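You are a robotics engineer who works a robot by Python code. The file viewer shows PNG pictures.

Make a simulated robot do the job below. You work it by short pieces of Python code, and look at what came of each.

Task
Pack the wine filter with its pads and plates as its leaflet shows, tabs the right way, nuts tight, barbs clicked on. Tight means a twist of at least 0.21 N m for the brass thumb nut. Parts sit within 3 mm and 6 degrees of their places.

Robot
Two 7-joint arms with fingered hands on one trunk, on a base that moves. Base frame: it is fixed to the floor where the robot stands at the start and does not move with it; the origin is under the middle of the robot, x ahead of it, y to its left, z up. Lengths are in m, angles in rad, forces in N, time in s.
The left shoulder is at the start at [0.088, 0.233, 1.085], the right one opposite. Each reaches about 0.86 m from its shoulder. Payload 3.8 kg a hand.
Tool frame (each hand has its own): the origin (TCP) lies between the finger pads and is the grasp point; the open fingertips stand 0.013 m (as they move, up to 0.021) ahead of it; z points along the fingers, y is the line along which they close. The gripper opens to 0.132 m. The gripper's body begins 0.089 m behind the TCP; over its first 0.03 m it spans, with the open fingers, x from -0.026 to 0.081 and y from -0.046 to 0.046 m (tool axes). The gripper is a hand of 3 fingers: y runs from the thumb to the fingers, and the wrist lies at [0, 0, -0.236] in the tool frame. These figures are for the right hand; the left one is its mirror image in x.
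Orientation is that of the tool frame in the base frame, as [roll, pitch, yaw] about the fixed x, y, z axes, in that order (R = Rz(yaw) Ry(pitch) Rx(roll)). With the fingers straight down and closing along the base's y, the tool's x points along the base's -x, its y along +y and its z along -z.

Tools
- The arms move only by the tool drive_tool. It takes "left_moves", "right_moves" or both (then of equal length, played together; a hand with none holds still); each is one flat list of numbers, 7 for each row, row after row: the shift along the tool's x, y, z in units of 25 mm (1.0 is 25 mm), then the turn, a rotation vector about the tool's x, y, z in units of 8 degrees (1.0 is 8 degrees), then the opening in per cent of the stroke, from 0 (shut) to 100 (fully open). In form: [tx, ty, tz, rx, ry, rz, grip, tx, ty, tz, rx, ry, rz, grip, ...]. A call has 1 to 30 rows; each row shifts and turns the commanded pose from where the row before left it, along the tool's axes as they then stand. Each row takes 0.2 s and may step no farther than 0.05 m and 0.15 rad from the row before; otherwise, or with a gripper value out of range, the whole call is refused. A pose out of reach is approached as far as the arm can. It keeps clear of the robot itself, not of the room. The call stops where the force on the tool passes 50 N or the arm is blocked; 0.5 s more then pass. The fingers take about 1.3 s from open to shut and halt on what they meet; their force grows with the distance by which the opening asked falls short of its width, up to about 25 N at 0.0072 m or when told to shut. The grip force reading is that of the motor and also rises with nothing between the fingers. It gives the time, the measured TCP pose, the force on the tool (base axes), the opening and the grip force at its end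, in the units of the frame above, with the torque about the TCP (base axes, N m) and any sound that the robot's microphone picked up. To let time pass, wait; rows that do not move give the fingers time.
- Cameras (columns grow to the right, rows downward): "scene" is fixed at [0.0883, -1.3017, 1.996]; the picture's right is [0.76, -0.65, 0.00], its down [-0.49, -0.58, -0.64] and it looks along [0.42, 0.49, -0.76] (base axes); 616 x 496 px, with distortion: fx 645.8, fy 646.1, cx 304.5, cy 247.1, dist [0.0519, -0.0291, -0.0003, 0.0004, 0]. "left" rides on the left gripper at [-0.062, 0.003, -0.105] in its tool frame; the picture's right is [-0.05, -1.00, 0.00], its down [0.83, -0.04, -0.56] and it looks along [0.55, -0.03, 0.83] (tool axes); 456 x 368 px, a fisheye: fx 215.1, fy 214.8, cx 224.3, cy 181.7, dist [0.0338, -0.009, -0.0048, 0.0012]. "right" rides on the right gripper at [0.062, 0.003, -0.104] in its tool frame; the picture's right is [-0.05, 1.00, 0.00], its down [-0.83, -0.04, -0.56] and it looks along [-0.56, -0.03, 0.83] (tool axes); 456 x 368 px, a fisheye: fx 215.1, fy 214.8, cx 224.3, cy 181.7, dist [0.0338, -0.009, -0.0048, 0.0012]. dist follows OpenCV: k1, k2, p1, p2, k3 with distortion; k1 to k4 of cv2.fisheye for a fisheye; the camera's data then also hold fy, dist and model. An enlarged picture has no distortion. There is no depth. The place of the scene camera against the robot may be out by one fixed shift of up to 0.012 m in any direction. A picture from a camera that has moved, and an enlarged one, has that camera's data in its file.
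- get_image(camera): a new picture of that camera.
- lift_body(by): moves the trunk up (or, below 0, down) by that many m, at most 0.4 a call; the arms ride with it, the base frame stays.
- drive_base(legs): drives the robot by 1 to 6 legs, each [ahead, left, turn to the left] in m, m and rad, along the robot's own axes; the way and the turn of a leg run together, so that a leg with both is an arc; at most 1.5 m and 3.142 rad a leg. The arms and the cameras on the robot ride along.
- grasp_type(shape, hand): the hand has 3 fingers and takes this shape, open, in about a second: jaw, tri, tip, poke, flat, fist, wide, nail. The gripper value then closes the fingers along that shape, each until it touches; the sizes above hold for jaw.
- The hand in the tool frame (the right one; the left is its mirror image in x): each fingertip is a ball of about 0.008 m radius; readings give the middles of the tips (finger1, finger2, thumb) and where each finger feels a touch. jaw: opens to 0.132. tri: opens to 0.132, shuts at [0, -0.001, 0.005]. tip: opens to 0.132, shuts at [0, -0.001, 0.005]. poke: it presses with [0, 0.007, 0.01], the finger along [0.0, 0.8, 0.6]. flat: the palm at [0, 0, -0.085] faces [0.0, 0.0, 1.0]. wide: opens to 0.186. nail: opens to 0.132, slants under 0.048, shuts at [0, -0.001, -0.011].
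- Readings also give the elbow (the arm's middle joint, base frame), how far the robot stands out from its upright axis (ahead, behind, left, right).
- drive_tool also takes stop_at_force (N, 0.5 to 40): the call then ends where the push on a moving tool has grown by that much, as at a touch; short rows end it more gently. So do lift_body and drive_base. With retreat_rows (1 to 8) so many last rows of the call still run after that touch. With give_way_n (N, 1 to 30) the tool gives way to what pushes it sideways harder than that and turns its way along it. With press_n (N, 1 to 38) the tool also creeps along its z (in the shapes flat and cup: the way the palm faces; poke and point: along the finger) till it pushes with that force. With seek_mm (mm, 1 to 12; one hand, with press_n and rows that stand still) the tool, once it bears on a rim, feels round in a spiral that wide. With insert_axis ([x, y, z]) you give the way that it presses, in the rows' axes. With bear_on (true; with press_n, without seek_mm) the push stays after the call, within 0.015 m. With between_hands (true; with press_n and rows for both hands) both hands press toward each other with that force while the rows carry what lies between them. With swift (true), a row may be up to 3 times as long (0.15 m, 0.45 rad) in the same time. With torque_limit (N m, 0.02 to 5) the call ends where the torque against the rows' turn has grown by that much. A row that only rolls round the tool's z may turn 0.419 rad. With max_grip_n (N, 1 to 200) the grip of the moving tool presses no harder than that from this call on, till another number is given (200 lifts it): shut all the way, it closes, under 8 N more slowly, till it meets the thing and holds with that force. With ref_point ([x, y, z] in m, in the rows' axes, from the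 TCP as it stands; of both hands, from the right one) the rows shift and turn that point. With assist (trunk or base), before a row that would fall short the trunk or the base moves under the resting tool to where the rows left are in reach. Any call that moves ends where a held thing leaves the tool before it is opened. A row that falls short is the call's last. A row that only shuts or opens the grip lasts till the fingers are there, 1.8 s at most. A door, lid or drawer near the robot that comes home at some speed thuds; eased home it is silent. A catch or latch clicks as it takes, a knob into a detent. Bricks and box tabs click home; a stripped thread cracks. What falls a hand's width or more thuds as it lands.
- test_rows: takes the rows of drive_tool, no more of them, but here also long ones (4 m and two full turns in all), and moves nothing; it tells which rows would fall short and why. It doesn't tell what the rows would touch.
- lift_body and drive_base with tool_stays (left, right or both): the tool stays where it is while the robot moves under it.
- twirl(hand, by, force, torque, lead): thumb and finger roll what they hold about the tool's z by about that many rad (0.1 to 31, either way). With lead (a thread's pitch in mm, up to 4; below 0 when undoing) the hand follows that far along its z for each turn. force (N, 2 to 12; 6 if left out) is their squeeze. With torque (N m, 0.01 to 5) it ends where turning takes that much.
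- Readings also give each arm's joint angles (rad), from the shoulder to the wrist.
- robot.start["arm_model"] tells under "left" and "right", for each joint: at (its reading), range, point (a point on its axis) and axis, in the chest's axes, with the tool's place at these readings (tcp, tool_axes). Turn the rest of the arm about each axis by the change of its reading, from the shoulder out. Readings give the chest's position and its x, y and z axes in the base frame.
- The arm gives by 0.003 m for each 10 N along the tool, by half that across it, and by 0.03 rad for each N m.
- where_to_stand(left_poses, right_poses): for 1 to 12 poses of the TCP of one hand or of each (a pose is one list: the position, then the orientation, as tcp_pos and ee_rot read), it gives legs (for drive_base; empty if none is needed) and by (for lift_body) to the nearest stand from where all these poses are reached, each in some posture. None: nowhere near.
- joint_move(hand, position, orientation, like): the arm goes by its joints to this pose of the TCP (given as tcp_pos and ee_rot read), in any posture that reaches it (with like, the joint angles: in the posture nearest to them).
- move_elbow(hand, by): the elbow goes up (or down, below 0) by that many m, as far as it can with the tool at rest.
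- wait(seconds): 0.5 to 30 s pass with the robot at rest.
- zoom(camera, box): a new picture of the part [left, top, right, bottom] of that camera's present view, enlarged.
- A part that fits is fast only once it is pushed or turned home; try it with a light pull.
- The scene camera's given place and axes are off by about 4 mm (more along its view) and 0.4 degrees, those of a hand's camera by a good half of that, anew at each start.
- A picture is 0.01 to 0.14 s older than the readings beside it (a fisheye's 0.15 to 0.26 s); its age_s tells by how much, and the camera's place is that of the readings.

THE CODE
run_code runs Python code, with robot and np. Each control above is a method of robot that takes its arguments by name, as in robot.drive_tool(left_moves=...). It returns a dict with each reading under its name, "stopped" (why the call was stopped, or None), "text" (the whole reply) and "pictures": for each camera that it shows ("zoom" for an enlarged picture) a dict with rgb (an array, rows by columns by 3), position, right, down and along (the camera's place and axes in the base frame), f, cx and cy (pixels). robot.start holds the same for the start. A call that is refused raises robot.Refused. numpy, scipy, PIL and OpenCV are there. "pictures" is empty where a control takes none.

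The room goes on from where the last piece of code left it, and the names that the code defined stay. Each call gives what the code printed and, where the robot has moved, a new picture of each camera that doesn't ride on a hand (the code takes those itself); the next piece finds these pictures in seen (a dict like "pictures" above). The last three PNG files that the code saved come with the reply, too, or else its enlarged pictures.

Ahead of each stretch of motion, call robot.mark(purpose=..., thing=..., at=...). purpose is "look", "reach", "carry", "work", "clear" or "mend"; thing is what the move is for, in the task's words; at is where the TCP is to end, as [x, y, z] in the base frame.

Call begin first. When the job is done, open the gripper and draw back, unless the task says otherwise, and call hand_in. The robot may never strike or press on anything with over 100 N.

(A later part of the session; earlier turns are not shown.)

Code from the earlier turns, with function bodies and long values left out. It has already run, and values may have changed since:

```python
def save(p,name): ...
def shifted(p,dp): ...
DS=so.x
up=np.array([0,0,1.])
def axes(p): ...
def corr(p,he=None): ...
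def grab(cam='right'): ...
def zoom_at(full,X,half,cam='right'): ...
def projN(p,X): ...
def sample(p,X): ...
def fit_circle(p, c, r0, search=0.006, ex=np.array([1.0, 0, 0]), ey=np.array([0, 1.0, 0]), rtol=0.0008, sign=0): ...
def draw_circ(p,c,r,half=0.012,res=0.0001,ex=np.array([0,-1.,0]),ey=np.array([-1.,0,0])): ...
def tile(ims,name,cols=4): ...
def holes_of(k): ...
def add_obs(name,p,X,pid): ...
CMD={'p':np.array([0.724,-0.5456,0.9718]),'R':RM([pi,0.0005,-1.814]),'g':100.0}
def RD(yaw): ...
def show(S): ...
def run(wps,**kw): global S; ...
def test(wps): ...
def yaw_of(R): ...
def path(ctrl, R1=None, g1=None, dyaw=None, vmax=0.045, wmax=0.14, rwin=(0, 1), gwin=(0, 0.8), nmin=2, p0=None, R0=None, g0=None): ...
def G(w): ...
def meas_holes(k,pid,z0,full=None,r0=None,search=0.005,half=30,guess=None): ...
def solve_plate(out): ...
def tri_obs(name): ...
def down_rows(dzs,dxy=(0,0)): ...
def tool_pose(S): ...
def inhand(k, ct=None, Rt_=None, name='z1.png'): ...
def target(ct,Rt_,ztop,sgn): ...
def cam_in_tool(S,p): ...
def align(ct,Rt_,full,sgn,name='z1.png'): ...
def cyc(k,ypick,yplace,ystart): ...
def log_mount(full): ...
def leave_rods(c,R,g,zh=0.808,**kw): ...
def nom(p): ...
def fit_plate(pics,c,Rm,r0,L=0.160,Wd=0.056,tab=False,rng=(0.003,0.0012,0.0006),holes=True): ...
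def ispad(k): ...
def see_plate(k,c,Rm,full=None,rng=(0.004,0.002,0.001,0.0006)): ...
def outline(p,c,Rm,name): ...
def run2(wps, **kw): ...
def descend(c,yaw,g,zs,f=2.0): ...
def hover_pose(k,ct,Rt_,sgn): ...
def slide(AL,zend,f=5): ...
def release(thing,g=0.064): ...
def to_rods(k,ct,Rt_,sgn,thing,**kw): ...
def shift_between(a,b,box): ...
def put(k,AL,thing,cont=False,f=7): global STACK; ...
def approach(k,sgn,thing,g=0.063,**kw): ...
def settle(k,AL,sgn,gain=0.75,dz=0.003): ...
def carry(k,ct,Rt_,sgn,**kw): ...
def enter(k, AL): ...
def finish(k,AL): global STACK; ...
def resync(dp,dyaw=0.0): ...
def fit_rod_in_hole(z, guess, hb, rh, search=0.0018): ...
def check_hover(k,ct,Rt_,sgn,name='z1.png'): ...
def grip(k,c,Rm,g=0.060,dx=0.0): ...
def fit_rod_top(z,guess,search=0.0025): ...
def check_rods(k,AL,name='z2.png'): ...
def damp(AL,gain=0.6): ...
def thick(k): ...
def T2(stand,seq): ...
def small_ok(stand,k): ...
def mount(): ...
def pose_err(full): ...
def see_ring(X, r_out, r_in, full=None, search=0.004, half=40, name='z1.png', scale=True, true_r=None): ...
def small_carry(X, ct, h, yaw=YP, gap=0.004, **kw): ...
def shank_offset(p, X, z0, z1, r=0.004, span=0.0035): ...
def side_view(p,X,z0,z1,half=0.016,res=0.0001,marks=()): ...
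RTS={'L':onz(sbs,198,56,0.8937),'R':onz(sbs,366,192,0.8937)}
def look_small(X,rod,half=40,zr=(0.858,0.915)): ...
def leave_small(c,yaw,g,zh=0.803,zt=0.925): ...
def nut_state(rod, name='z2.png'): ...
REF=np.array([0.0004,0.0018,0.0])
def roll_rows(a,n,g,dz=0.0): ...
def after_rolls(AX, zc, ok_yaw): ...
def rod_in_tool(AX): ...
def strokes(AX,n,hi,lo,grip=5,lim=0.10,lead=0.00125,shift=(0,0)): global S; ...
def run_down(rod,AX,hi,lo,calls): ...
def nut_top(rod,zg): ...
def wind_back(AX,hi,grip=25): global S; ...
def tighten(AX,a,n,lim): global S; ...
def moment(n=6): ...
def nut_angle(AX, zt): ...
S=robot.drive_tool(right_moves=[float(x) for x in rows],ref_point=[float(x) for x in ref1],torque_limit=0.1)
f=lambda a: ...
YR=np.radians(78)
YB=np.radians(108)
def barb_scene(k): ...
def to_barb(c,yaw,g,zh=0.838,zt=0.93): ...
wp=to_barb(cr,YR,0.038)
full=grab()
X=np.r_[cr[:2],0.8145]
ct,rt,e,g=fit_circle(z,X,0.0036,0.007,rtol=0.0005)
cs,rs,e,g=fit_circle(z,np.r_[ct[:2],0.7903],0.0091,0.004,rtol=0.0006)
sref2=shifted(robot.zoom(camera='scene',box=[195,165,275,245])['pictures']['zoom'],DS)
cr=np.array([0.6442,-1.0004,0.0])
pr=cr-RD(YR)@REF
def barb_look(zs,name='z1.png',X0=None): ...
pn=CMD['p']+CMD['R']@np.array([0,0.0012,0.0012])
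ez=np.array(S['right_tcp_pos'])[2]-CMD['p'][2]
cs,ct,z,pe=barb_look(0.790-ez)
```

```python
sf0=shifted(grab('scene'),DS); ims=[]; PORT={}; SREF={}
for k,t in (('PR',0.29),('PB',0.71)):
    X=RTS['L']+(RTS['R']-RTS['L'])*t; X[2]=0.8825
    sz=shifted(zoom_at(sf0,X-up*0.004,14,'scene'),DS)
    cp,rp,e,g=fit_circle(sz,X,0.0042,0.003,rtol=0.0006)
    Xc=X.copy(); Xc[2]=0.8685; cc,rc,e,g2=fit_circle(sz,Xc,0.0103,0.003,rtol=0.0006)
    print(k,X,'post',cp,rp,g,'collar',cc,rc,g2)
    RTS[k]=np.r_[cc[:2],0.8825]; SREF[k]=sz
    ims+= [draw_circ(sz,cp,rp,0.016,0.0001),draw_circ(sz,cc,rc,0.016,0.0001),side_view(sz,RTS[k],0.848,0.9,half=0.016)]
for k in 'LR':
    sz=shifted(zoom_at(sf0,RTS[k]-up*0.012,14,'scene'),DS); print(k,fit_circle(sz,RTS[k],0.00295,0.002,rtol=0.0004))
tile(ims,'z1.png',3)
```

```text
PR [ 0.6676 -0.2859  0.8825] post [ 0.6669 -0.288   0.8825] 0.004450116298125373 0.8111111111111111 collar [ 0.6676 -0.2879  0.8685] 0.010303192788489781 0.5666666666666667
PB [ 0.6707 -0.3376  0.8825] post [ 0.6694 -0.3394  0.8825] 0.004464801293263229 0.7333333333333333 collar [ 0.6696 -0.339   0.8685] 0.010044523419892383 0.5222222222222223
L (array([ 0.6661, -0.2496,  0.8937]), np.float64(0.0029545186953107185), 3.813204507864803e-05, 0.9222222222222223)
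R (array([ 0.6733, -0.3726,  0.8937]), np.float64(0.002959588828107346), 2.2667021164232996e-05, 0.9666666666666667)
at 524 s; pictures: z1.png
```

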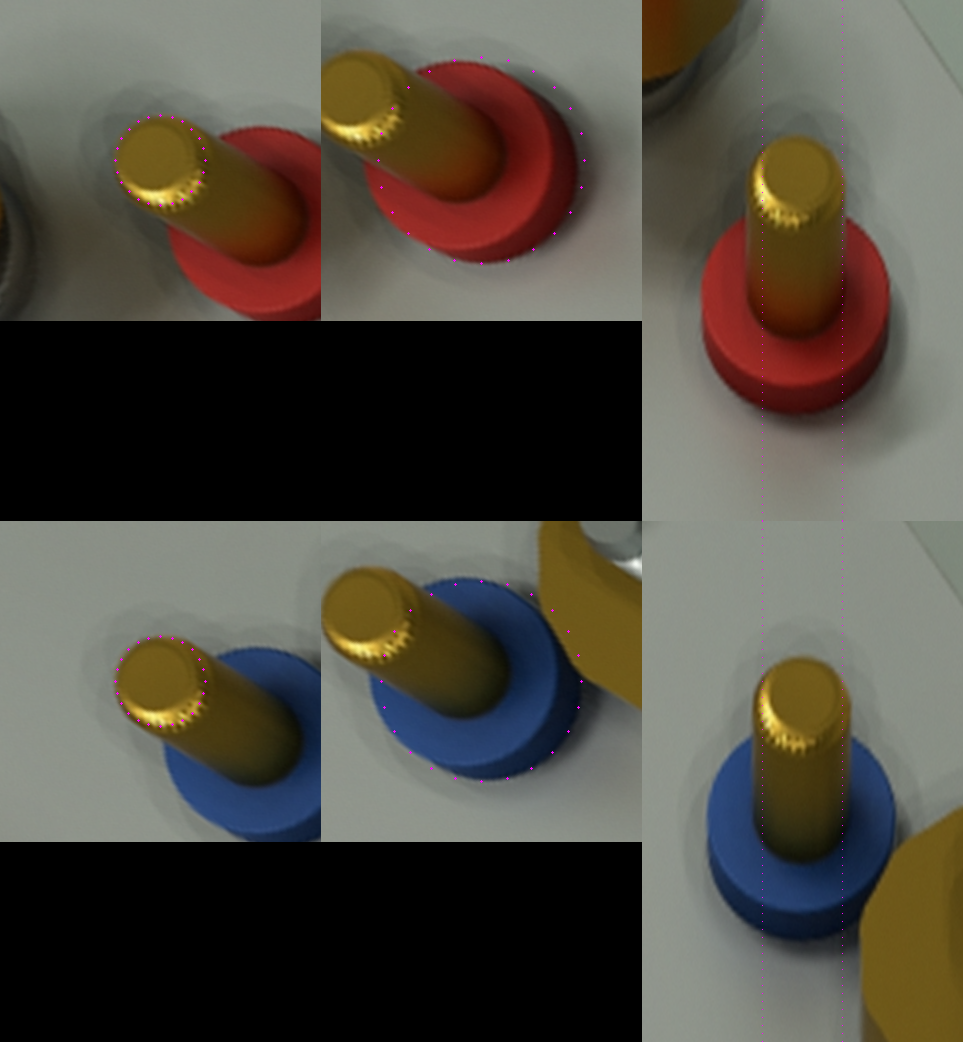

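```python
RTS['PR']=np.array([0.6684,-0.2854,0.880]); RTS['PB']=np.array([0.6709,-0.3368,0.880])
PRm=np.array([0.6703,-0.2845,0.880]); PBm=np.array([0.6723,-0.3361,0.880])
def barb_carry(X,cb,yaw,gap=0.005,zt=0.932):
    # cb: middle of the barb's mouth in the tool frame
    R=RD(yaw); t=np.array(X)+up*gap-R@cb; p=CMD['p'].copy()
    pre=[(p+up*0.006,CMD['R'],0.0),(p+up*0.02,CMD['R'],0.0)]
    wp=pre+path([p+up*0.075,np.array([0.66,-0.62,zt]),np.array([t[0],t[1]-0.015,zt]),t+up*0.009],R,rwin=(0.12,0.85),p0=pre[-1][0])
    return wp+[(t+up*dz,R,0.0) for dz in (0.004,0.0)],t
cb=np.array([0.0003,0.0028,0.0193])
wp,t=barb_carry(PRm,cb,YR)
print([np.round(w[0],3).tolist() for w in wp]); tt=test(wp); print(tt)
assert tt.startswith('every row') and len(wp)<=30
robot.mark(purpose='carry',thing='red barb',at=[float(x) for x in t-up*0.017])
run(wp)
full,z,sz=look_small(PRm,'PR',45,(0.852,0.93))
save(full,'z2.png')
```

```text
[[0.644, -1.001, 0.793], [0.644, -1.001, 0.807], [0.644, -1.0, 0.824], [0.645, -0.978, 0.851], [0.646, -0.937, 0.869], [0.648, -0.895, 0.88], [0.65, -0.851, 0.889], [0.652, -0.808, 0.897], [0.654, -0.764, 0.905], [0.656, -0.72, 0.913], [0.657, -0.677, 0.92], [0.659, -0.633, 0.926], [0.66, -0.588, 0.93], [0.662, -0.544, 0.931], [0.663, -0.5, 0.932], [0.664, -0.455, 0.932], [0.665, -0.411, 0.932], [0.666, -0.367, 0.931], [0.667, -0.322, 0.928], [0.667, -0.294, 0.921], [0.667, -0.284, 0.913], [0.667, -0.284, 0.908], [0.667, -0.284, 0.904]]
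every row is in reach
right fingertips at the last pose, as now bent (base frame): [[0.684, -0.276, 0.899], [0.678, -0.299, 0.9], [0.657, -0.283, 0.901]]
t 528.4 stop None | tcp [ 0.6694 -0.2848  0.9035] err mm [ 1.9 -0.6 -0.8] rot err [-0.0009  0.0008 -0.0054] | F [-0.4, -0.1, 0.2] M [-0.04, 0.02, 0.04] gap 0.0101 gf 22.1
   q [-0.836, 2.058, 1.223, 1.567, 1.883, -1.431, 1.824] elbow [0.6525, -0.5842, 1.1733] tips [[0.0119, 0.0134, 0.0049], [-0.0117, 0.0119, 0.0034], [0.0006, -0.0108, 0.0036]] chest [0.1114, -0.5871, 1.0755]
   > right_touch: [[0.0064, 0.01, 0.0055], [-0.0069, 0.009, 0.0039], [-0.0005, -0.0047, 0.0039]]
   > right joints allow a turn about the tool's z of: [1.047, -4.712]
pose err (array([ 0.0012, -0.0002, -0.0009]), array([-0.0008,  0.0001, -0.0058]))
at 528 s; pictures: scene, z1.png, z2.png
```

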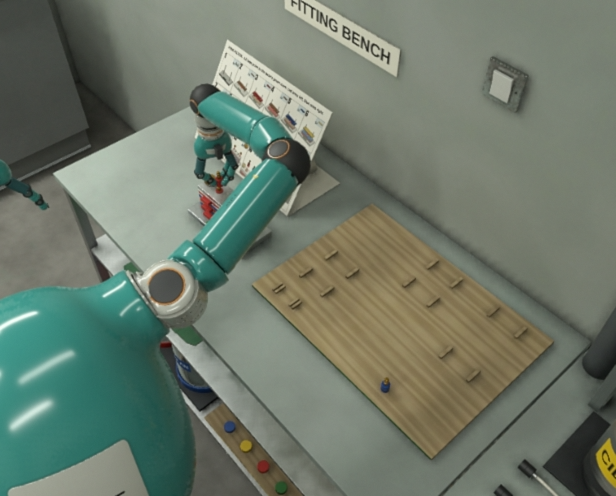

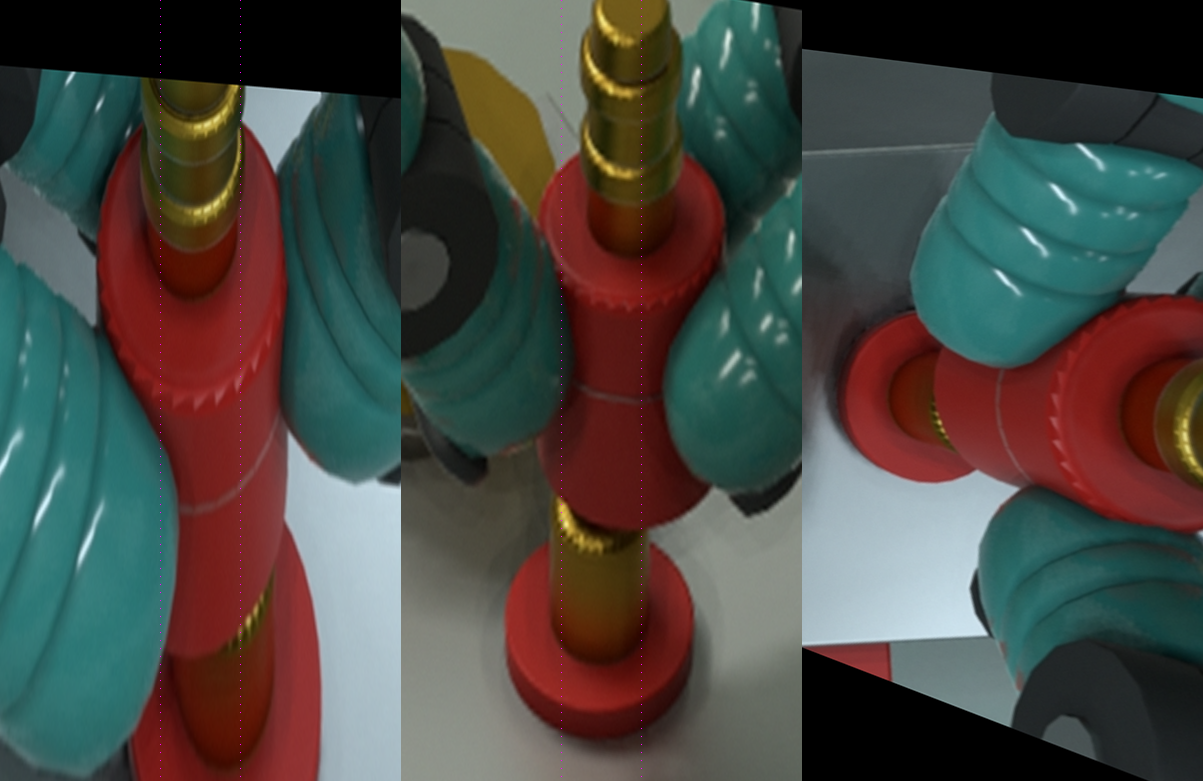

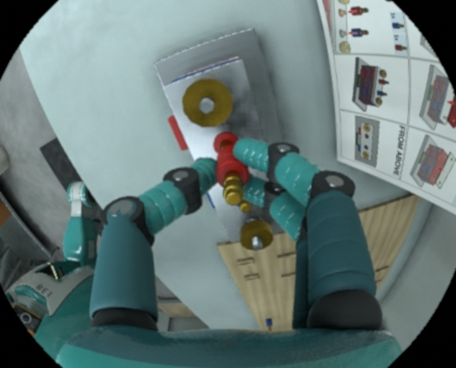

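```python
run(down_rows([0.001,0.001],(-0.0031,0.0006)))
full,z,sz=look_small(PRm,'PR',45,(0.848,0.925))
```

```text
t 529.2 stop None | tcp [ 0.6647 -0.285   0.9016] err mm [ 0.3 -1.4 -0.7] rot err [-0.0009  0.0008 -0.0054] | F [1.0, 0.6, -0.3] M [-0.02, 0.01, 0.02] gap 0.0101 gf 21.8
   q [-0.836, 2.059, 1.222, 1.58, 1.881, -1.424, 1.836] elbow [0.6525, -0.5842, 1.1733] tips [[0.0119, 0.012, 0.0045], [-0.0117, 0.0119, 0.0034], [0.0006, -0.0108, 0.0036]] chest [0.1114, -0.5871, 1.0756]
   > right_touch: [[0.0065, 0.01, 0.0046], [-0.0071, 0.0086, 0.0038], [0.0002, -0.0065, 0.0036]]
   > right joints allow a turn about the tool's z of: [1.047, -4.712]
pose err (array([ 0.0002, -0.0011, -0.0009]), array([-0.0015,  0.0003, -0.0052]))
at 529 s; pictures: scene, z1.png
```

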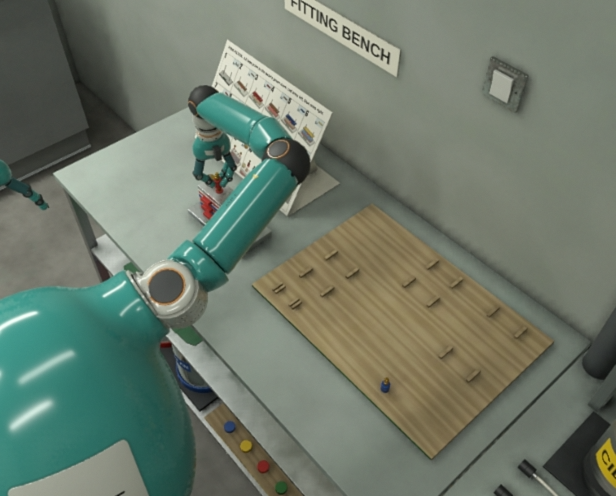

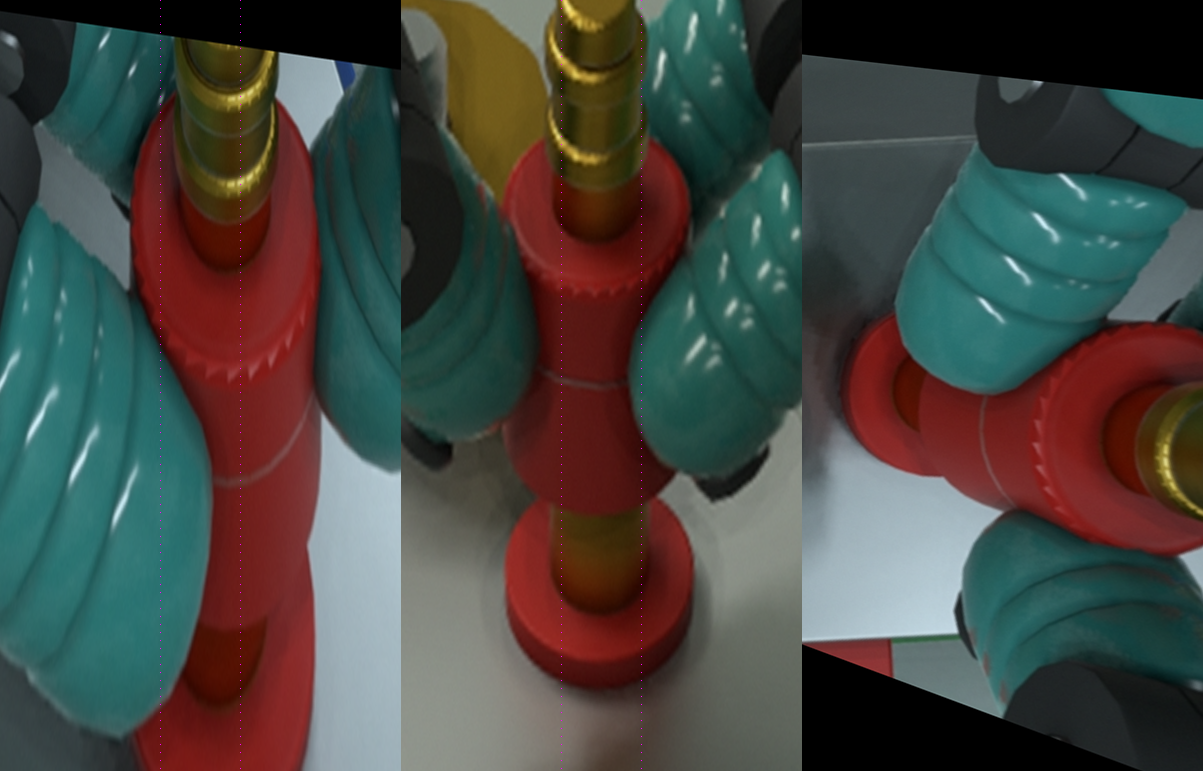

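```python
robot.mark(purpose='work',thing='red barb',at=[float(x) for x in CMD['p']-up*0.0145])
run2(down_rows([0.002]*7,(0.0003,0.0)),stop_at_force=4.0)
print(S['text'])
full,z,sz=look_small(PRm,'PR',45,(0.848,0.925))
```

```text
t 530.9 stop None | tcp [ 0.665  -0.2838  0.8883] err mm [ 0.3 -0.2  0. ] rot err [-0.0038  0.0014 -0.0044] | F [-0.5, -0.5, -0.2] M [-0.03, 0.04, 0.0] gap 0.01 gf 21.7
   q [-0.855, 2.065, 1.201, 1.581, 1.881, -1.386, 1.833] elbow [0.6501, -0.5775, 1.171] tips [[0.0119, 0.012, 0.0045], [-0.012, 0.0112, 0.0038], [0.0006, -0.0108, 0.0036]] chest [0.1114, -0.5871, 1.0755]
   > right_touch: [[0.0069, 0.0092, 0.0051], [-0.007, 0.0096, 0.0043], [-0.0007, -0.0059, 0.0037]]
   > right joints allow a turn about the tool's z of: [1.047, -4.712]
clock: 530.9
left_tcp_pos: [0.2092, -0.2013, 1.0202]
left_ee_rot: [-3.141, 0.0, -1.813]
left_contact_force: [-0.9, 0.5, -0.6]
left_moment: [0.01, 0.01, 0.02]
left_finger_gap: 0.132
left_grasp_force: 0.0
left_shape: jaw
left_fingertips: [[-0.0116, 0.074, 0.0042], [0.0122, 0.074, 0.0048], [-0.0005, -0.0757, 0.0043]]
left_joint angles: [2.187, 0.714, -1.058, 1.686, -1.302, 1.85, -0.047]
left_elbow: [-0.0765, -0.1753, 1.1677]
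right_tcp_pos: [0.665, -0.2838, 0.8883]
right_ee_rot: [-3.141, 0.004, 1.357]
right_contact_force: [-0.5, -0.5, -0.2]
right_moment: [-0.03, 0.04, 0.0]
right_finger_gap: 0.01
right_grasp_force: 21.7
right_shape: tip
right_fingertips: [[0.0119, 0.012, 0.0045], [-0.012, 0.0112, 0.0038], [0.0006, -0.0108, 0.0036]]
right_touch: [[0.0069, 0.0092, 0.0051], [-0.007, 0.0096, 0.0043], [-0.0007, -0.0059, 0.0037]]
right_joint angles: [-0.855, 2.065, 1.201, 1.581, 1.881, -1.386, 1.833]
right_elbow: [0.6501, -0.5775, 1.171]
right joints allow a turn about the tool's z of: [1.047, -4.712]
trunk travel left (down, up): [-0.374, 0.107]
robot x, y, heading: [0.1027, -0.6249, 1.331]
stands out: [0.555, 0.28, 0.341, 0.594]
chest position: [0.1114, -0.5871, 1.0755]
chest axes: [[0.2124, 0.8681, -0.4487], [-0.9713, 0.2377, 0.0], [0.1066, 0.4358, 0.8937]]
stops so far: 1
pose err (array([ 0.0007, -0.0006, -0.0001]), array([-0.0041,  0.0007, -0.005 ]))
at 531 s; pictures: scene, z1.png
```

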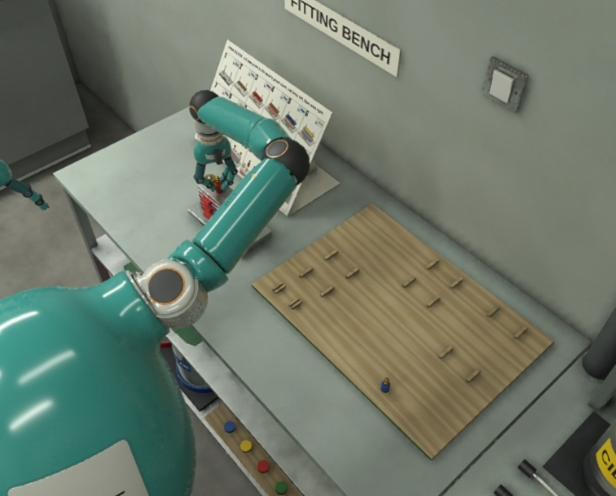

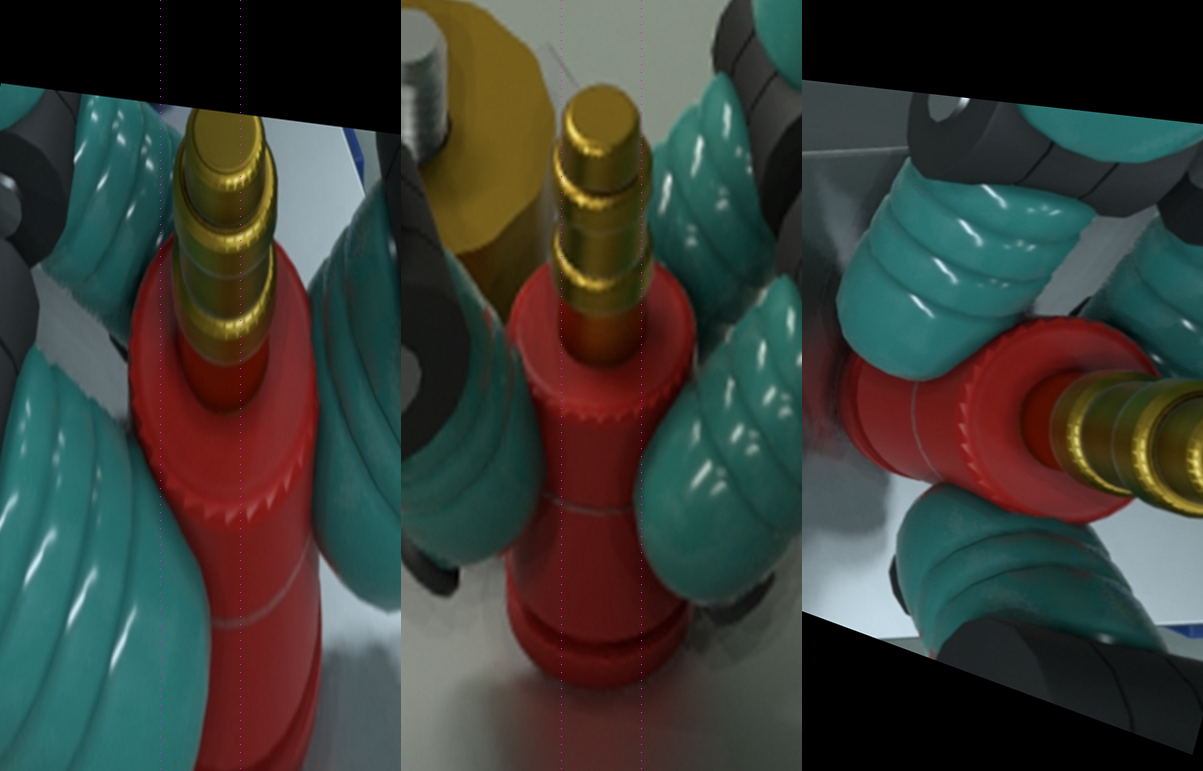

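```python
run2(down_rows([0.001]*7),stop_at_force=16.0,max_grip_n=25)
print([l for l in S['text'].split('\n') if not l.startswith('left_')])
full,z,sz=look_small(PRm,'PR',45,(0.848,0.925))
```

```text
t 532.7 stop None | tcp [ 0.6663 -0.2843  0.885 ] err mm [ 1.6 -0.7  3.7] rot err [ 0.0034 -0.0034 -0.0044] | F [2.7, -1.6, 10.5] M [0.01, -0.07, 0.01] gap 0.0102 gf 24.6
   q [-0.857, 2.065, 1.196, 1.587, 1.878, -1.37, 1.836] elbow [0.6542, -0.5797, 1.1703] tips [[0.0116, 0.0116, 0.0048], [-0.012, 0.0112, 0.0038], [0.0006, -0.0108, 0.0036]] chest [0.111, -0.5876, 1.0757]
   > right_touch: [[0.0075, 0.0101, 0.0051], [-0.0074, 0.009, 0.0042], [0.0009, -0.0052, 0.0031]]
   > right joints allow a turn about the tool's z of: [1.047, -4.712]
   > heard: snap
['clock: 532.7', 'right_tcp_pos: [0.6663, -0.2843, 0.885]', 'right_ee_rot: [3.139, -0.004, 1.357]', 'right_contact_force: [2.7, -1.6, 10.5]', 'right_moment: [0.01, -0.07, 0.01]', 'right_finger_gap: 0.0102', 'right_grasp_force: 24.6', 'right_shape: tip', 'right_fingertips: [[0.0116, 0.0116, 0.0048], [-0.012, 0.0112, 0.0038], [0.0006, -0.0108, 0.0036]]', 'right_touch: [[0.0075, 0.0101, 0.0051], [-0.0074, 0.009, 0.0042], [0.0009, -0.0052, 0.0031]]', 'right_joint angles: [-0.857, 2.065, 1.196, 1.587, 1.878, -1.37, 1.836]', 'right_elbow: [0.6542, -0.5797, 1.1703]', "right joints allow a turn about the tool's z of: [1.047, -4.712]", 'trunk travel left (down, up): [-0.374, 0.107]', 'robot x, y, heading: [0.1027, -0.6248, 1.329]', 'stands out: [0.554, 0.28, 0.342, 0.594]', 'chest position: [0.111, -0.5876, 1.0757]', 'chest axes: [[0.2127, 0.8683, -0.4481], [-0.9713, 0.2377, -0.0003], [0.1063, 0.4353, 0.894]]', 'heard: snap', 'stops so far: 1']
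pose err (array([ 0.0008, -0.0005,  0.0045]), array([ 0.0033, -0.0032, -0.0047]))
at 533 s; pictures: scene, z1.png
```

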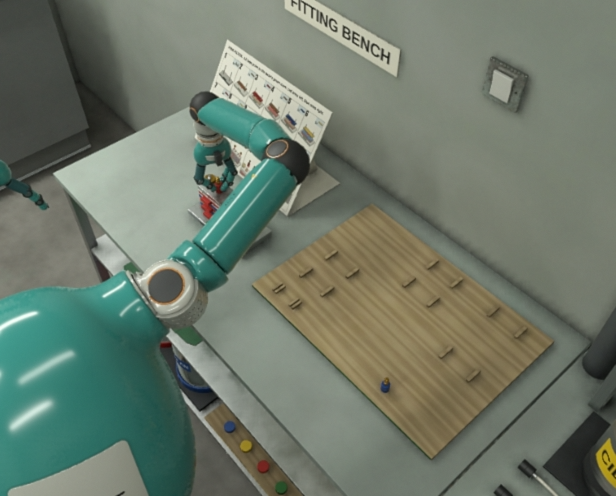

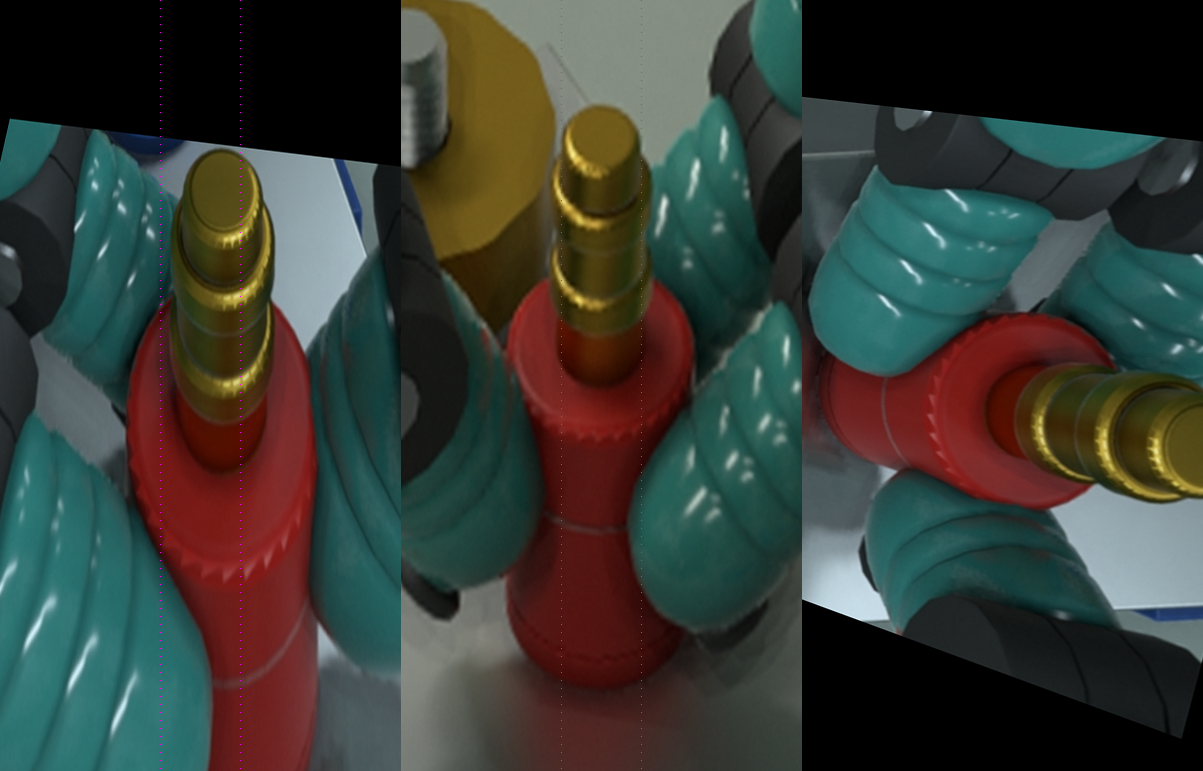

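```python
run(down_rows([-0.002,-0.002,-0.0015,-0.001,0,0,0]))
full,z,sz=look_small(PRm,'PR',45,(0.848,0.925))
```

```text
t 534.2 stop None | tcp [ 0.6659 -0.2838  0.886 ] err mm [ 1.2 -0.2 -1.8] rot err [-0.0003 -0.0016 -0.0064] | F [3.7, 1.2, -2.2] M [-0.01, -0.04, -0.02] gap 0.0101 gf 25.4
   q [-0.852, 2.065, 1.194, 1.587, 1.88, -1.379, 1.836] elbow [0.654, -0.5774, 1.1713] tips [[0.0116, 0.0116, 0.0048], [-0.012, 0.0112, 0.0038], [0.0006, -0.0108, 0.0036]] chest [0.1118, -0.5869, 1.0755]
   > right_mean force: [2.81, 1.2, -1.37]
   > right_touch: [[0.0082, 0.0101, 0.0046], [-0.0071, 0.0093, 0.0042], [-0.0002, -0.0046, 0.0039]]
   > right joints allow a turn about the tool's z of: [1.047, -4.712]
pose err (array([ 0.0016, -0.0004, -0.0021]), array([-0.0012, -0.0015, -0.0051]))
at 534 s; pictures: scene, z1.png
```

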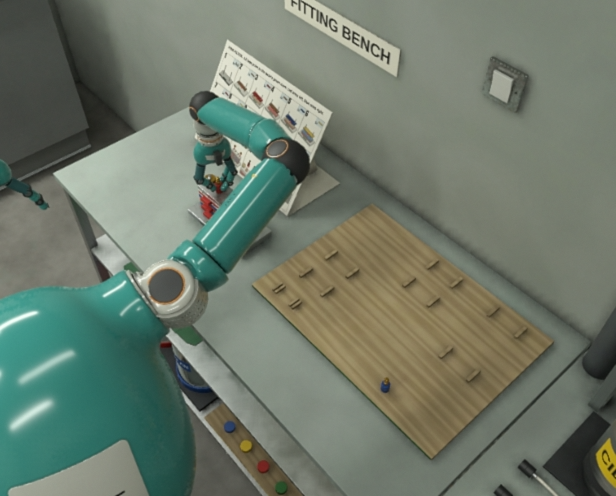

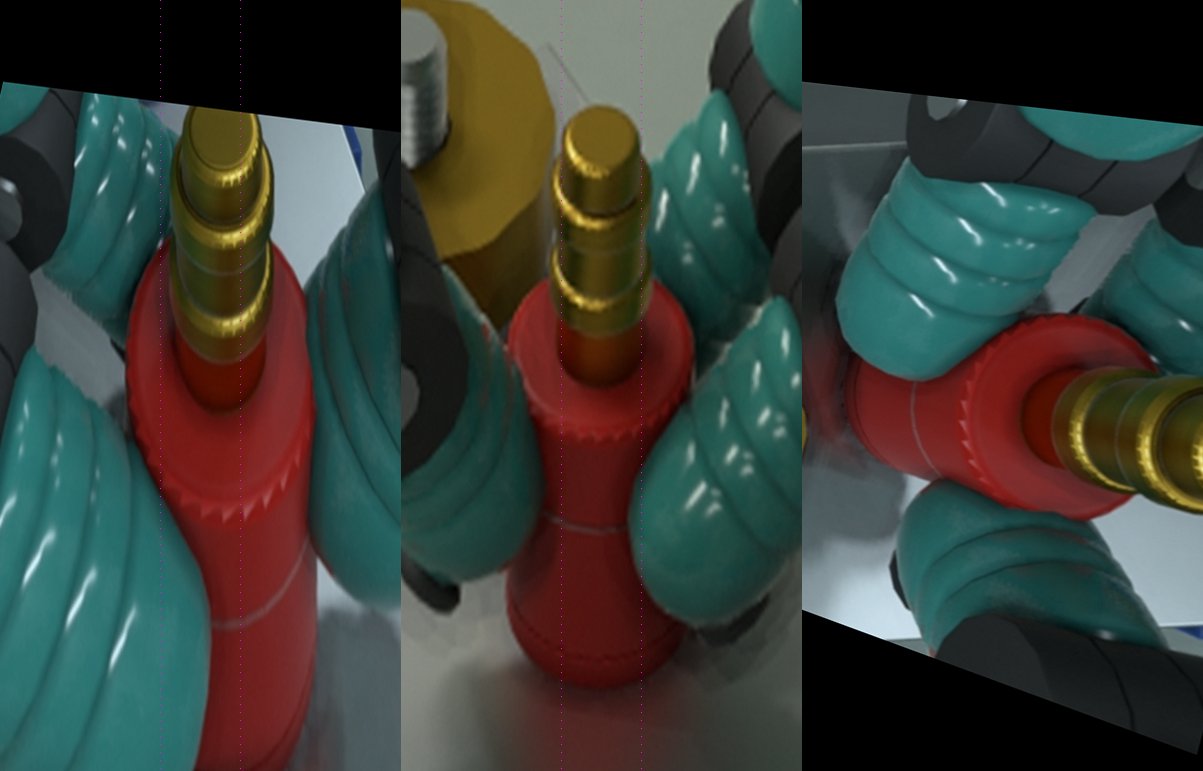

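```python
cbl=np.array([0.6432,-0.9118,0.0])
release('red barb',0.030)
p=CMD['p'].copy(); c=cbl-RD(YB)@np.array([0.0003,0.0026,0]); zh=0.836
pre=[(p+up*dz,CMD['R'],CMD['g']) for dz in (0.007,0.022,0.04)]
wp=pre+path([np.array([p[0],p[1],0.95]),[0.668,-0.46,0.935],c+[0.004,0.05,zh+0.045],c+up*(zh+0.012),c+up*zh],RD(YB),G(0.036),rwin=(0.15,0.85),gwin=(0.1,0.5),p0=pre[-1][0])
tt=test(wp+[(wp[-1][0]-up*0.05,wp[-1][1],wp[-1][2])]); print(tt,[np.round(w[0],3).tolist() for w in wp[:7]])
assert tt.startswith('every row')
robot.mark(purpose='reach',thing='blue barb',at=[0.642,-0.912,0.788])
run(wp)
full=grab(); pe=pose_err(full); print('pose err',pe)
X=np.r_[cbl[:2],0.811-pe[0][2]]
z=nom(zoom_at(nom(full),X-up*0.022,45))
ct,rt,e,g=fit_circle(z,X,0.0036,0.007,rtol=0.0005); print('top',ct,rt,g)
cs,rs,e,g=fit_circle(z,ct-up*0.021,0.0092,0.004,rtol=0.0006); print('sleeve top',cs,rs,g)
tile([draw_circ(z,ct,rt,0.02,0.0001),draw_circ(z,cs,rs,0.02,0.0001)],'z1.png')
sf0=shifted(grab('scene'),DS); s3=shifted(robot.zoom(camera='scene',box=[195,165,275,245])['pictures']['zoom'],DS); save(s3,'z2.png')
```

```text
t 535.6 stop None | tcp [ 0.665  -0.2846  0.8874] err mm [ 0.3 -1.  -0.4] rot err [-0.0001 -0.0006 -0.0064] | F [0.6, -0.6, 0.0] M [-0.01, -0.01, 0.01] gap 0.0306 gf 0.0
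   q [-0.85, 2.065, 1.194, 1.588, 1.881, -1.381, 1.84] elbow [0.654, -0.5774, 1.1713] tips [[0.0119, 0.0227, 0.0047], [-0.012, 0.0222, 0.0041], [0.0001, -0.0241, 0.0037]] chest [0.1114, -0.5871, 1.0756]
   > right_mean force: [1.48, 0.29, -0.14]
   > right joints allow a turn about the tool's z of: [1.047, -4.712]
every row is in reach
right fingertips at the last pose, as now bent (base frame): [[0.657, -0.896, 0.782], [0.665, -0.919, 0.782], [0.616, -0.922, 0.783]] [[0.665, -0.284, 0.895], [0.665, -0.284, 0.91], [0.665, -0.284, 0.928], [0.665, -0.293, 0.94], [0.666, -0.328, 0.944], [0.666, -0.371, 0.943], [0.667, -0.415, 0.939]]
t 540.0 stop None | tcp [ 0.6394 -0.9158  0.8378] err mm [-1.4 -2.9  1.8] rot err [ 0.0002  0.0059 -0.0059] | F [-0.6, -0.8, -0.3] M [0.0, -0.02, -0.03] gap 0.0349 gf 0.0
   q [-0.888, 0.265, 1.454, 1.916, 1.436, -1.778, -0.073] elbow [0.3494, -0.9529, 1.018] tips [[0.0129, 0.0246, 0.0052], [-0.0114, 0.0255, 0.0049], [-0.0008, -0.0266, 0.0037]] chest [0.1123, -0.5859, 1.0712]
   > right joints allow a turn about the tool's z of: [3.142, -2.793]
pose err (array([-0.0015, -0.003 ,  0.0023]), array([-0.0005,  0.0056, -0.0059]))
top [ 0.6428 -0.9083  0.8087] 0.0036870977940743044 0.7444444444444445
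sleeve top [ 0.6428 -0.9083  0.7877] 0.009431464525065745 0.8
at 540 s; pictures: scene, z1.png, z2.png
```

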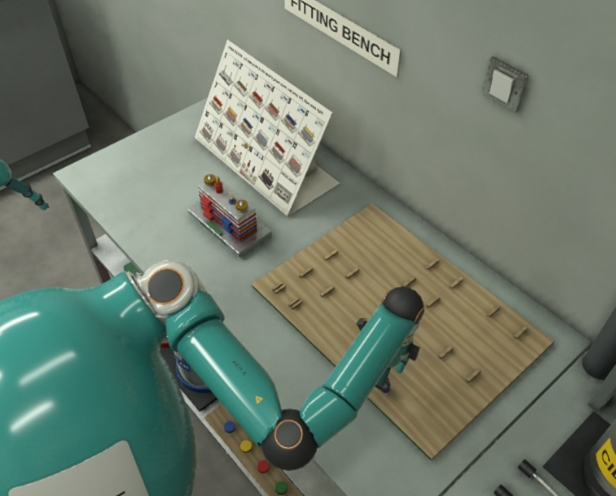

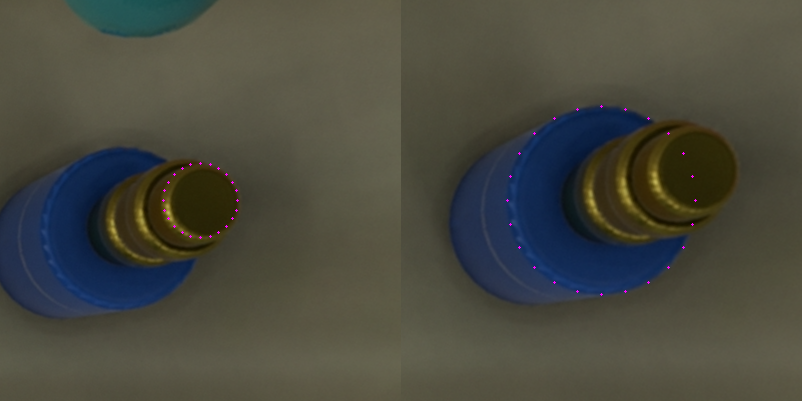

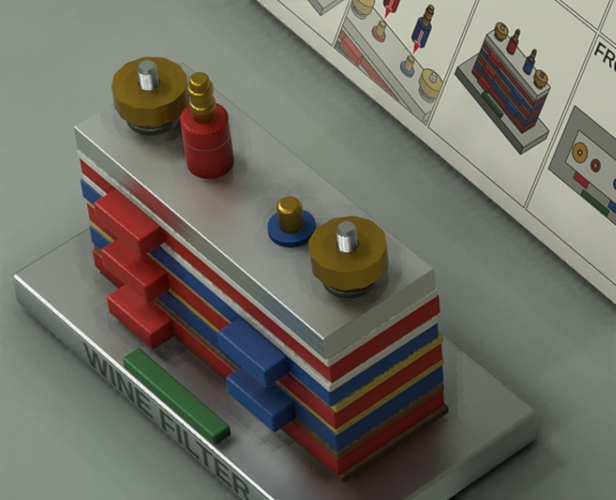

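```python
cbl=np.array([0.6432,-0.9090,0.0]); pb=cbl-RD(YB)@np.array([0.0003,0.0024,0])
descend(pb,YB,G(0.032),[0.827,0.812,0.798,0.791,0.7878],f=3.0)
ez=np.array(S['right_tcp_pos'])[2]-CMD['p'][2]
cs,ct,z,pe=barb_look(0.790-ez)
```

```text
t 542.4 stop None | tcp [ 0.6397 -0.9103  0.7891] err mm [-1.3 -0.3  1.3] rot err [-0.0017  0.0053 -0.006 ] | F [-0.2, -0.1, 0.9] M [0.01, -0.01, 0.0] gap 0.0331 gf 0.0
   q [-0.826, 0.23, 1.363, 1.923, 1.339, -1.71, -0.08] elbow [0.3446, -0.9486, 0.9891] tips [[0.0117, 0.024, 0.0056], [-0.0123, 0.0236, 0.0053], [0.0006, -0.0247, 0.0034]] chest [0.1123, -0.5859, 1.0712]
   > right joints allow a turn about the tool's z of: [3.142, -2.967]
pose err (array([-0.0016, -0.0002,  0.0008]), array([-0.0016,  0.0053, -0.0068]))
sleeve top in tool [ 0.68  1.95 -0.9 ] 9.35 0.73 | nipple top [  0.51   1.84 -21.9 ] 3.73 0.8
at 542 s; pictures: scene, z1.png
```

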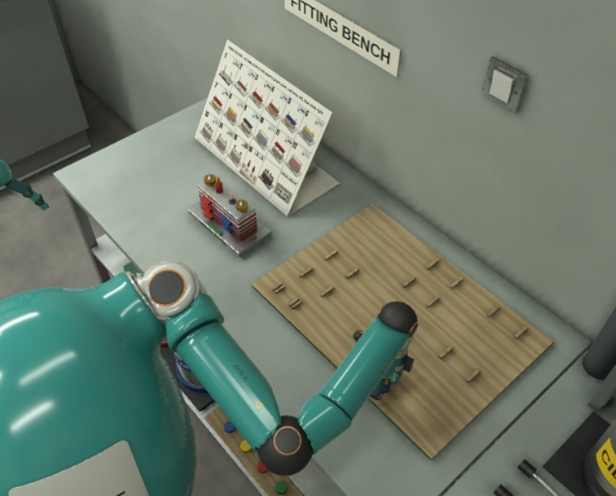

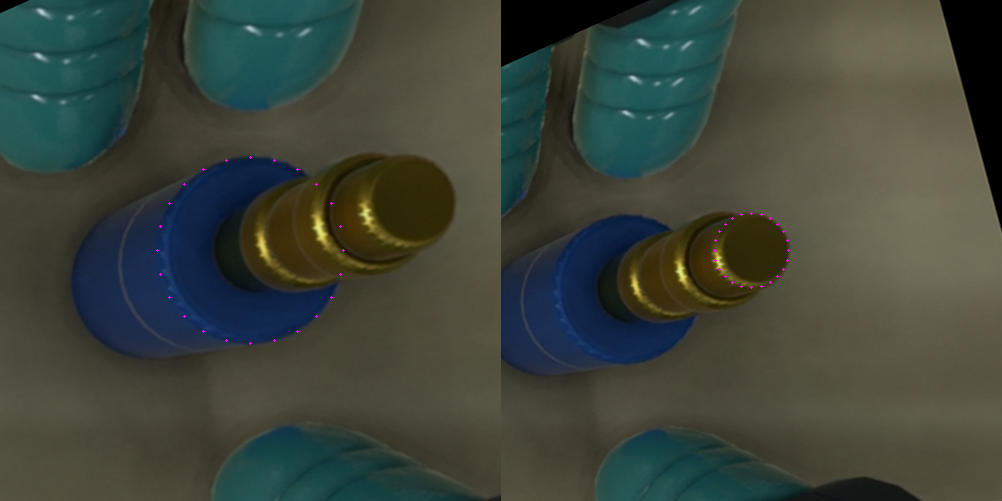

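```python
pn=CMD['p']-up*0.001
run([(pn,CMD['R'],G(0.022)),(pn,CMD['R'],0.0)],max_grip_n=7)
run([(pn,CMD['R'],0.0)]*2,max_grip_n=22)
zt_=np.array(S['right_tcp_pos'])[2]; ez=zt_-CMD['p'][2]
cs,ct,z,pe=barb_look(0.790-ez,'z3.png')
ts=CMD['R'].T@(cs-CMD['p']); tn=CMD['R'].T@(ct-CMD['p'])
assert np.linalg.norm((ts-tn)[:2])<0.0012 and 0.009<S['right_finger_gap']<0.013
cb=np.array([ts[0],ts[1]+0.0006,zt_-0.7683]); print(cb)
wp,t=barb_carry(np.array([0.6708,-0.3359,0.880]),cb,YB,zt=0.934)
print([np.round(w[0],3).tolist() for w in wp[-8:]]); tt=test(wp); print(tt)
assert tt.startswith('every row') and len(wp)<=30
robot.mark(purpose='carry',thing='blue barb',at=[float(x) for x in t-up*0.017])
run(wp)
full,z,sz=look_small(PBm,'PB',45,(0.848,0.925))
save(full,'z2.png')
```

```text
t 544.0 stop None | tcp [ 0.639  -0.9121  0.7885] err mm [-2.  -2.1  1.7] rot err [-0.0017  0.0053 -0.006 ] | F [-0.2, -0.2, -0.1] M [-0.01, -0.01, -0.01] gap 0.0119 gf 5.7
   q [-0.824, 0.232, 1.361, 1.92, 1.335, -1.709, -0.082] elbow [0.3446, -0.9486, 0.9891] tips [[0.0116, 0.0126, 0.0057], [-0.012, 0.0113, 0.0051], [0.0002, -0.0161, 0.0035]] chest [0.1123, -0.5859, 1.0712]
   > right_touch: [[0.0055, 0.0075, 0.0049], [-0.007, 0.0073, 0.0062], [0.0, -0.0088, 0.0052]]
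   > right joints allow a turn about the tool's z of: [3.142, -2.967]
t 544.6 stop None | tcp [ 0.6391 -0.9121  0.7883] err mm [-1.9 -2.1  1.5] rot err [-0.0017  0.0053 -0.006 ] | F [0.6, -0.4, -0.7] M [-0.06, -0.03, 0.02] gap 0.0101 gf 15.2
   q [-0.824, 0.232, 1.361, 1.92, 1.335, -1.709, -0.082] elbow [0.3446, -0.9486, 0.9891] tips [[0.0118, 0.0098, 0.0045], [-0.0115, 0.0109, 0.0045], [-0.0001, -0.0143, 0.0026]] chest [0.1123, -0.5859, 1.0712]
   > right_mean force: [0.23, 0.19, -0.22]
   > right_touch: [[0.0076, 0.0069, 0.0043], [-0.0068, 0.0079, 0.0054], [-0.0002, -0.0092, 0.0039]]
   > right joints allow a turn about the tool's z of: [3.142, -2.967]
pose err (array([-0.0025, -0.002 ,  0.0016]), array([-0.0017,  0.0054, -0.0062]))
sleeve top in tool [-0.52  0.47 -1.7 ] 9.45 0.63 | nipple top [ -1.58   0.29 -22.7 ] 3.46 0.78
[-0.0005  0.0011  0.02  ]
[[0.664, -0.505, 0.934], [0.666, -0.461, 0.934], [0.667, -0.417, 0.933], [0.669, -0.373, 0.929], [0.669, -0.345, 0.922], [0.67, -0.336, 0.914], [0.67, -0.336, 0.909], [0.67, -0.336, 0.905]]
every row is in reach
right fingertips at the last pose, as now bent (base frame): [[0.676, -0.322, 0.9], [0.684, -0.345, 0.9], [0.656, -0.341, 0.902]]
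t 548.9 stop None | tcp [ 0.6712 -0.3371  0.9051] err mm [ 1.6 -1.4  0.1] rot err [-0.0036  0.0047 -0.007 ] | F [-0.1, 0.3, -0.4] M [0.03, 0.04, 0.02] gap 0.01 gf 15.4
   q [-0.829, 1.887, 1.264, 1.733, 1.834, -1.478, 1.318] elbow [0.6589, -0.6347, 1.1625] tips [[0.0118, 0.0098, 0.0045], [-0.0127, 0.0107, 0.005], [0.0002, -0.014, 0.0033]] chest [0.1109, -0.5873, 1.075]
   > right_touch: [[0.0067, 0.0072, 0.0058], [-0.0065, 0.0075, 0.0054], [0.001, -0.0076, 0.0038]]
   > right joints allow a turn about the tool's z of: [1.571, -4.189]
pose err (array([ 0.0011, -0.0015,  0.0003]), array([-0.0026,  0.0041, -0.0074]))
at 549 s; pictures: scene, z3.png, z1.png, z2.png
```

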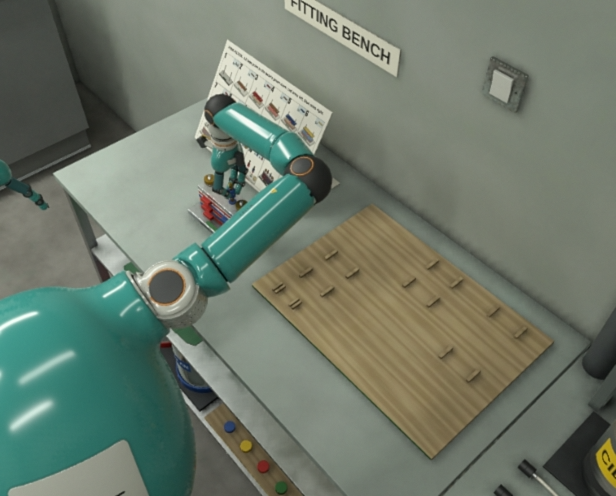

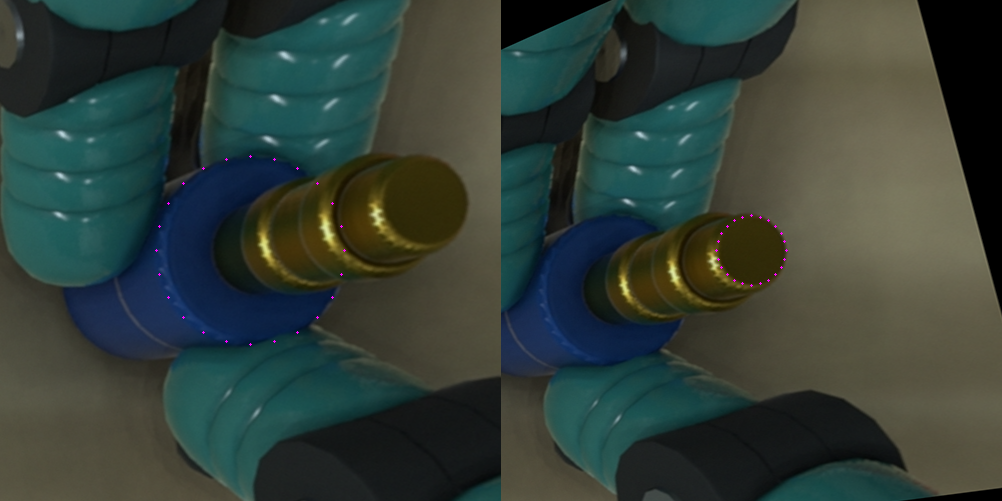

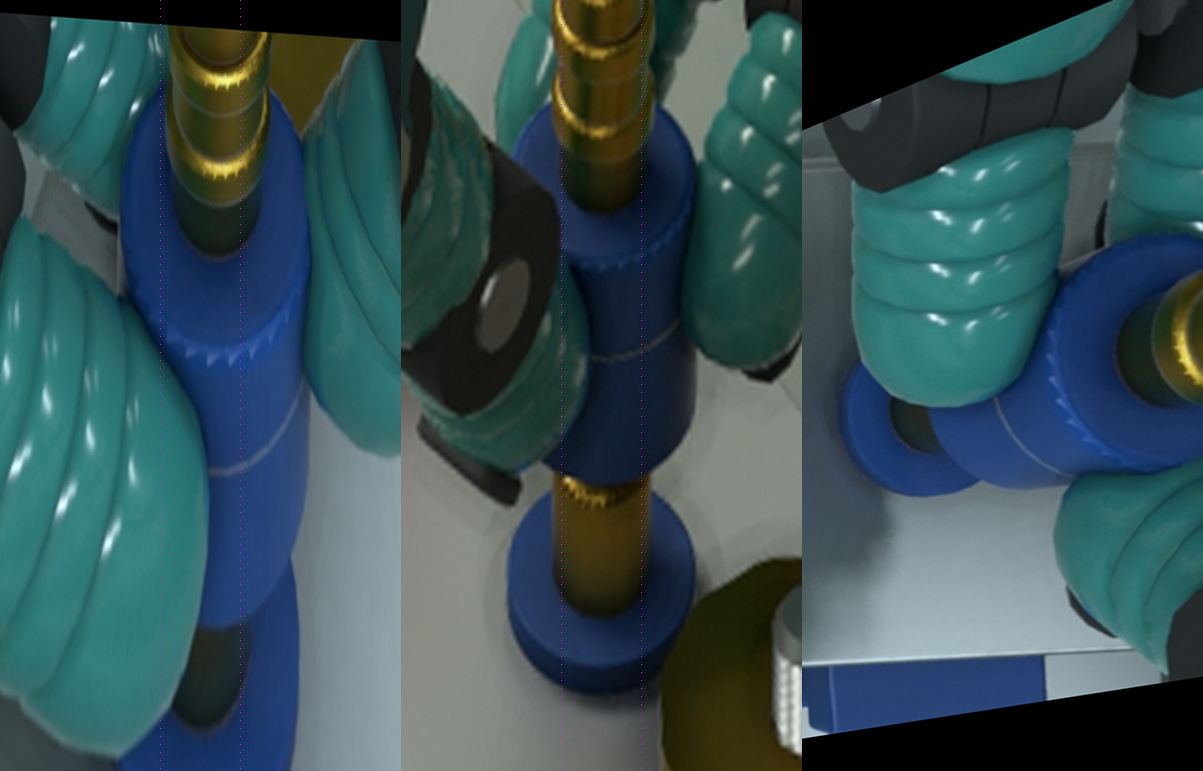

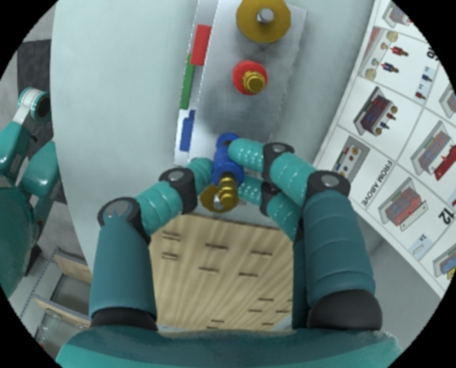

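```python
run(down_rows([0.0015,0.0015],(0.0006,0.0011)),max_grip_n=25)
full,z,sz=look_small(PBm,'PB',45,(0.848,0.925))
```

```text
t 549.8 stop None | tcp [ 0.6707 -0.3364  0.9019] err mm [ 0.5 -1.8 -0.1] rot err [-0.0027  0.005  -0.007 ] | F [-0.4, -0.1, 0.3] M [0.02, 0.03, -0.04] gap 0.0099 gf 17.7
   q [-0.833, 1.89, 1.255, 1.731, 1.834, -1.464, 1.318] elbow [0.6593, -0.6328, 1.1635] tips [[0.0118, 0.0098, 0.0045], [-0.0127, 0.0107, 0.005], [0.0002, -0.014, 0.0033]] chest [0.1108, -0.5873, 1.0751]
   > right_touch: [[0.0074, 0.0065, 0.0049], [-0.0069, 0.0081, 0.0046], [-0.0003, -0.0081, 0.0039]]
   > right joints allow a turn about the tool's z of: [1.571, -4.189]
pose err (array([ 0.0005, -0.0012, -0.0002]), array([-0.0025,  0.0053, -0.0072]))
at 550 s; pictures: scene, z1.png
```

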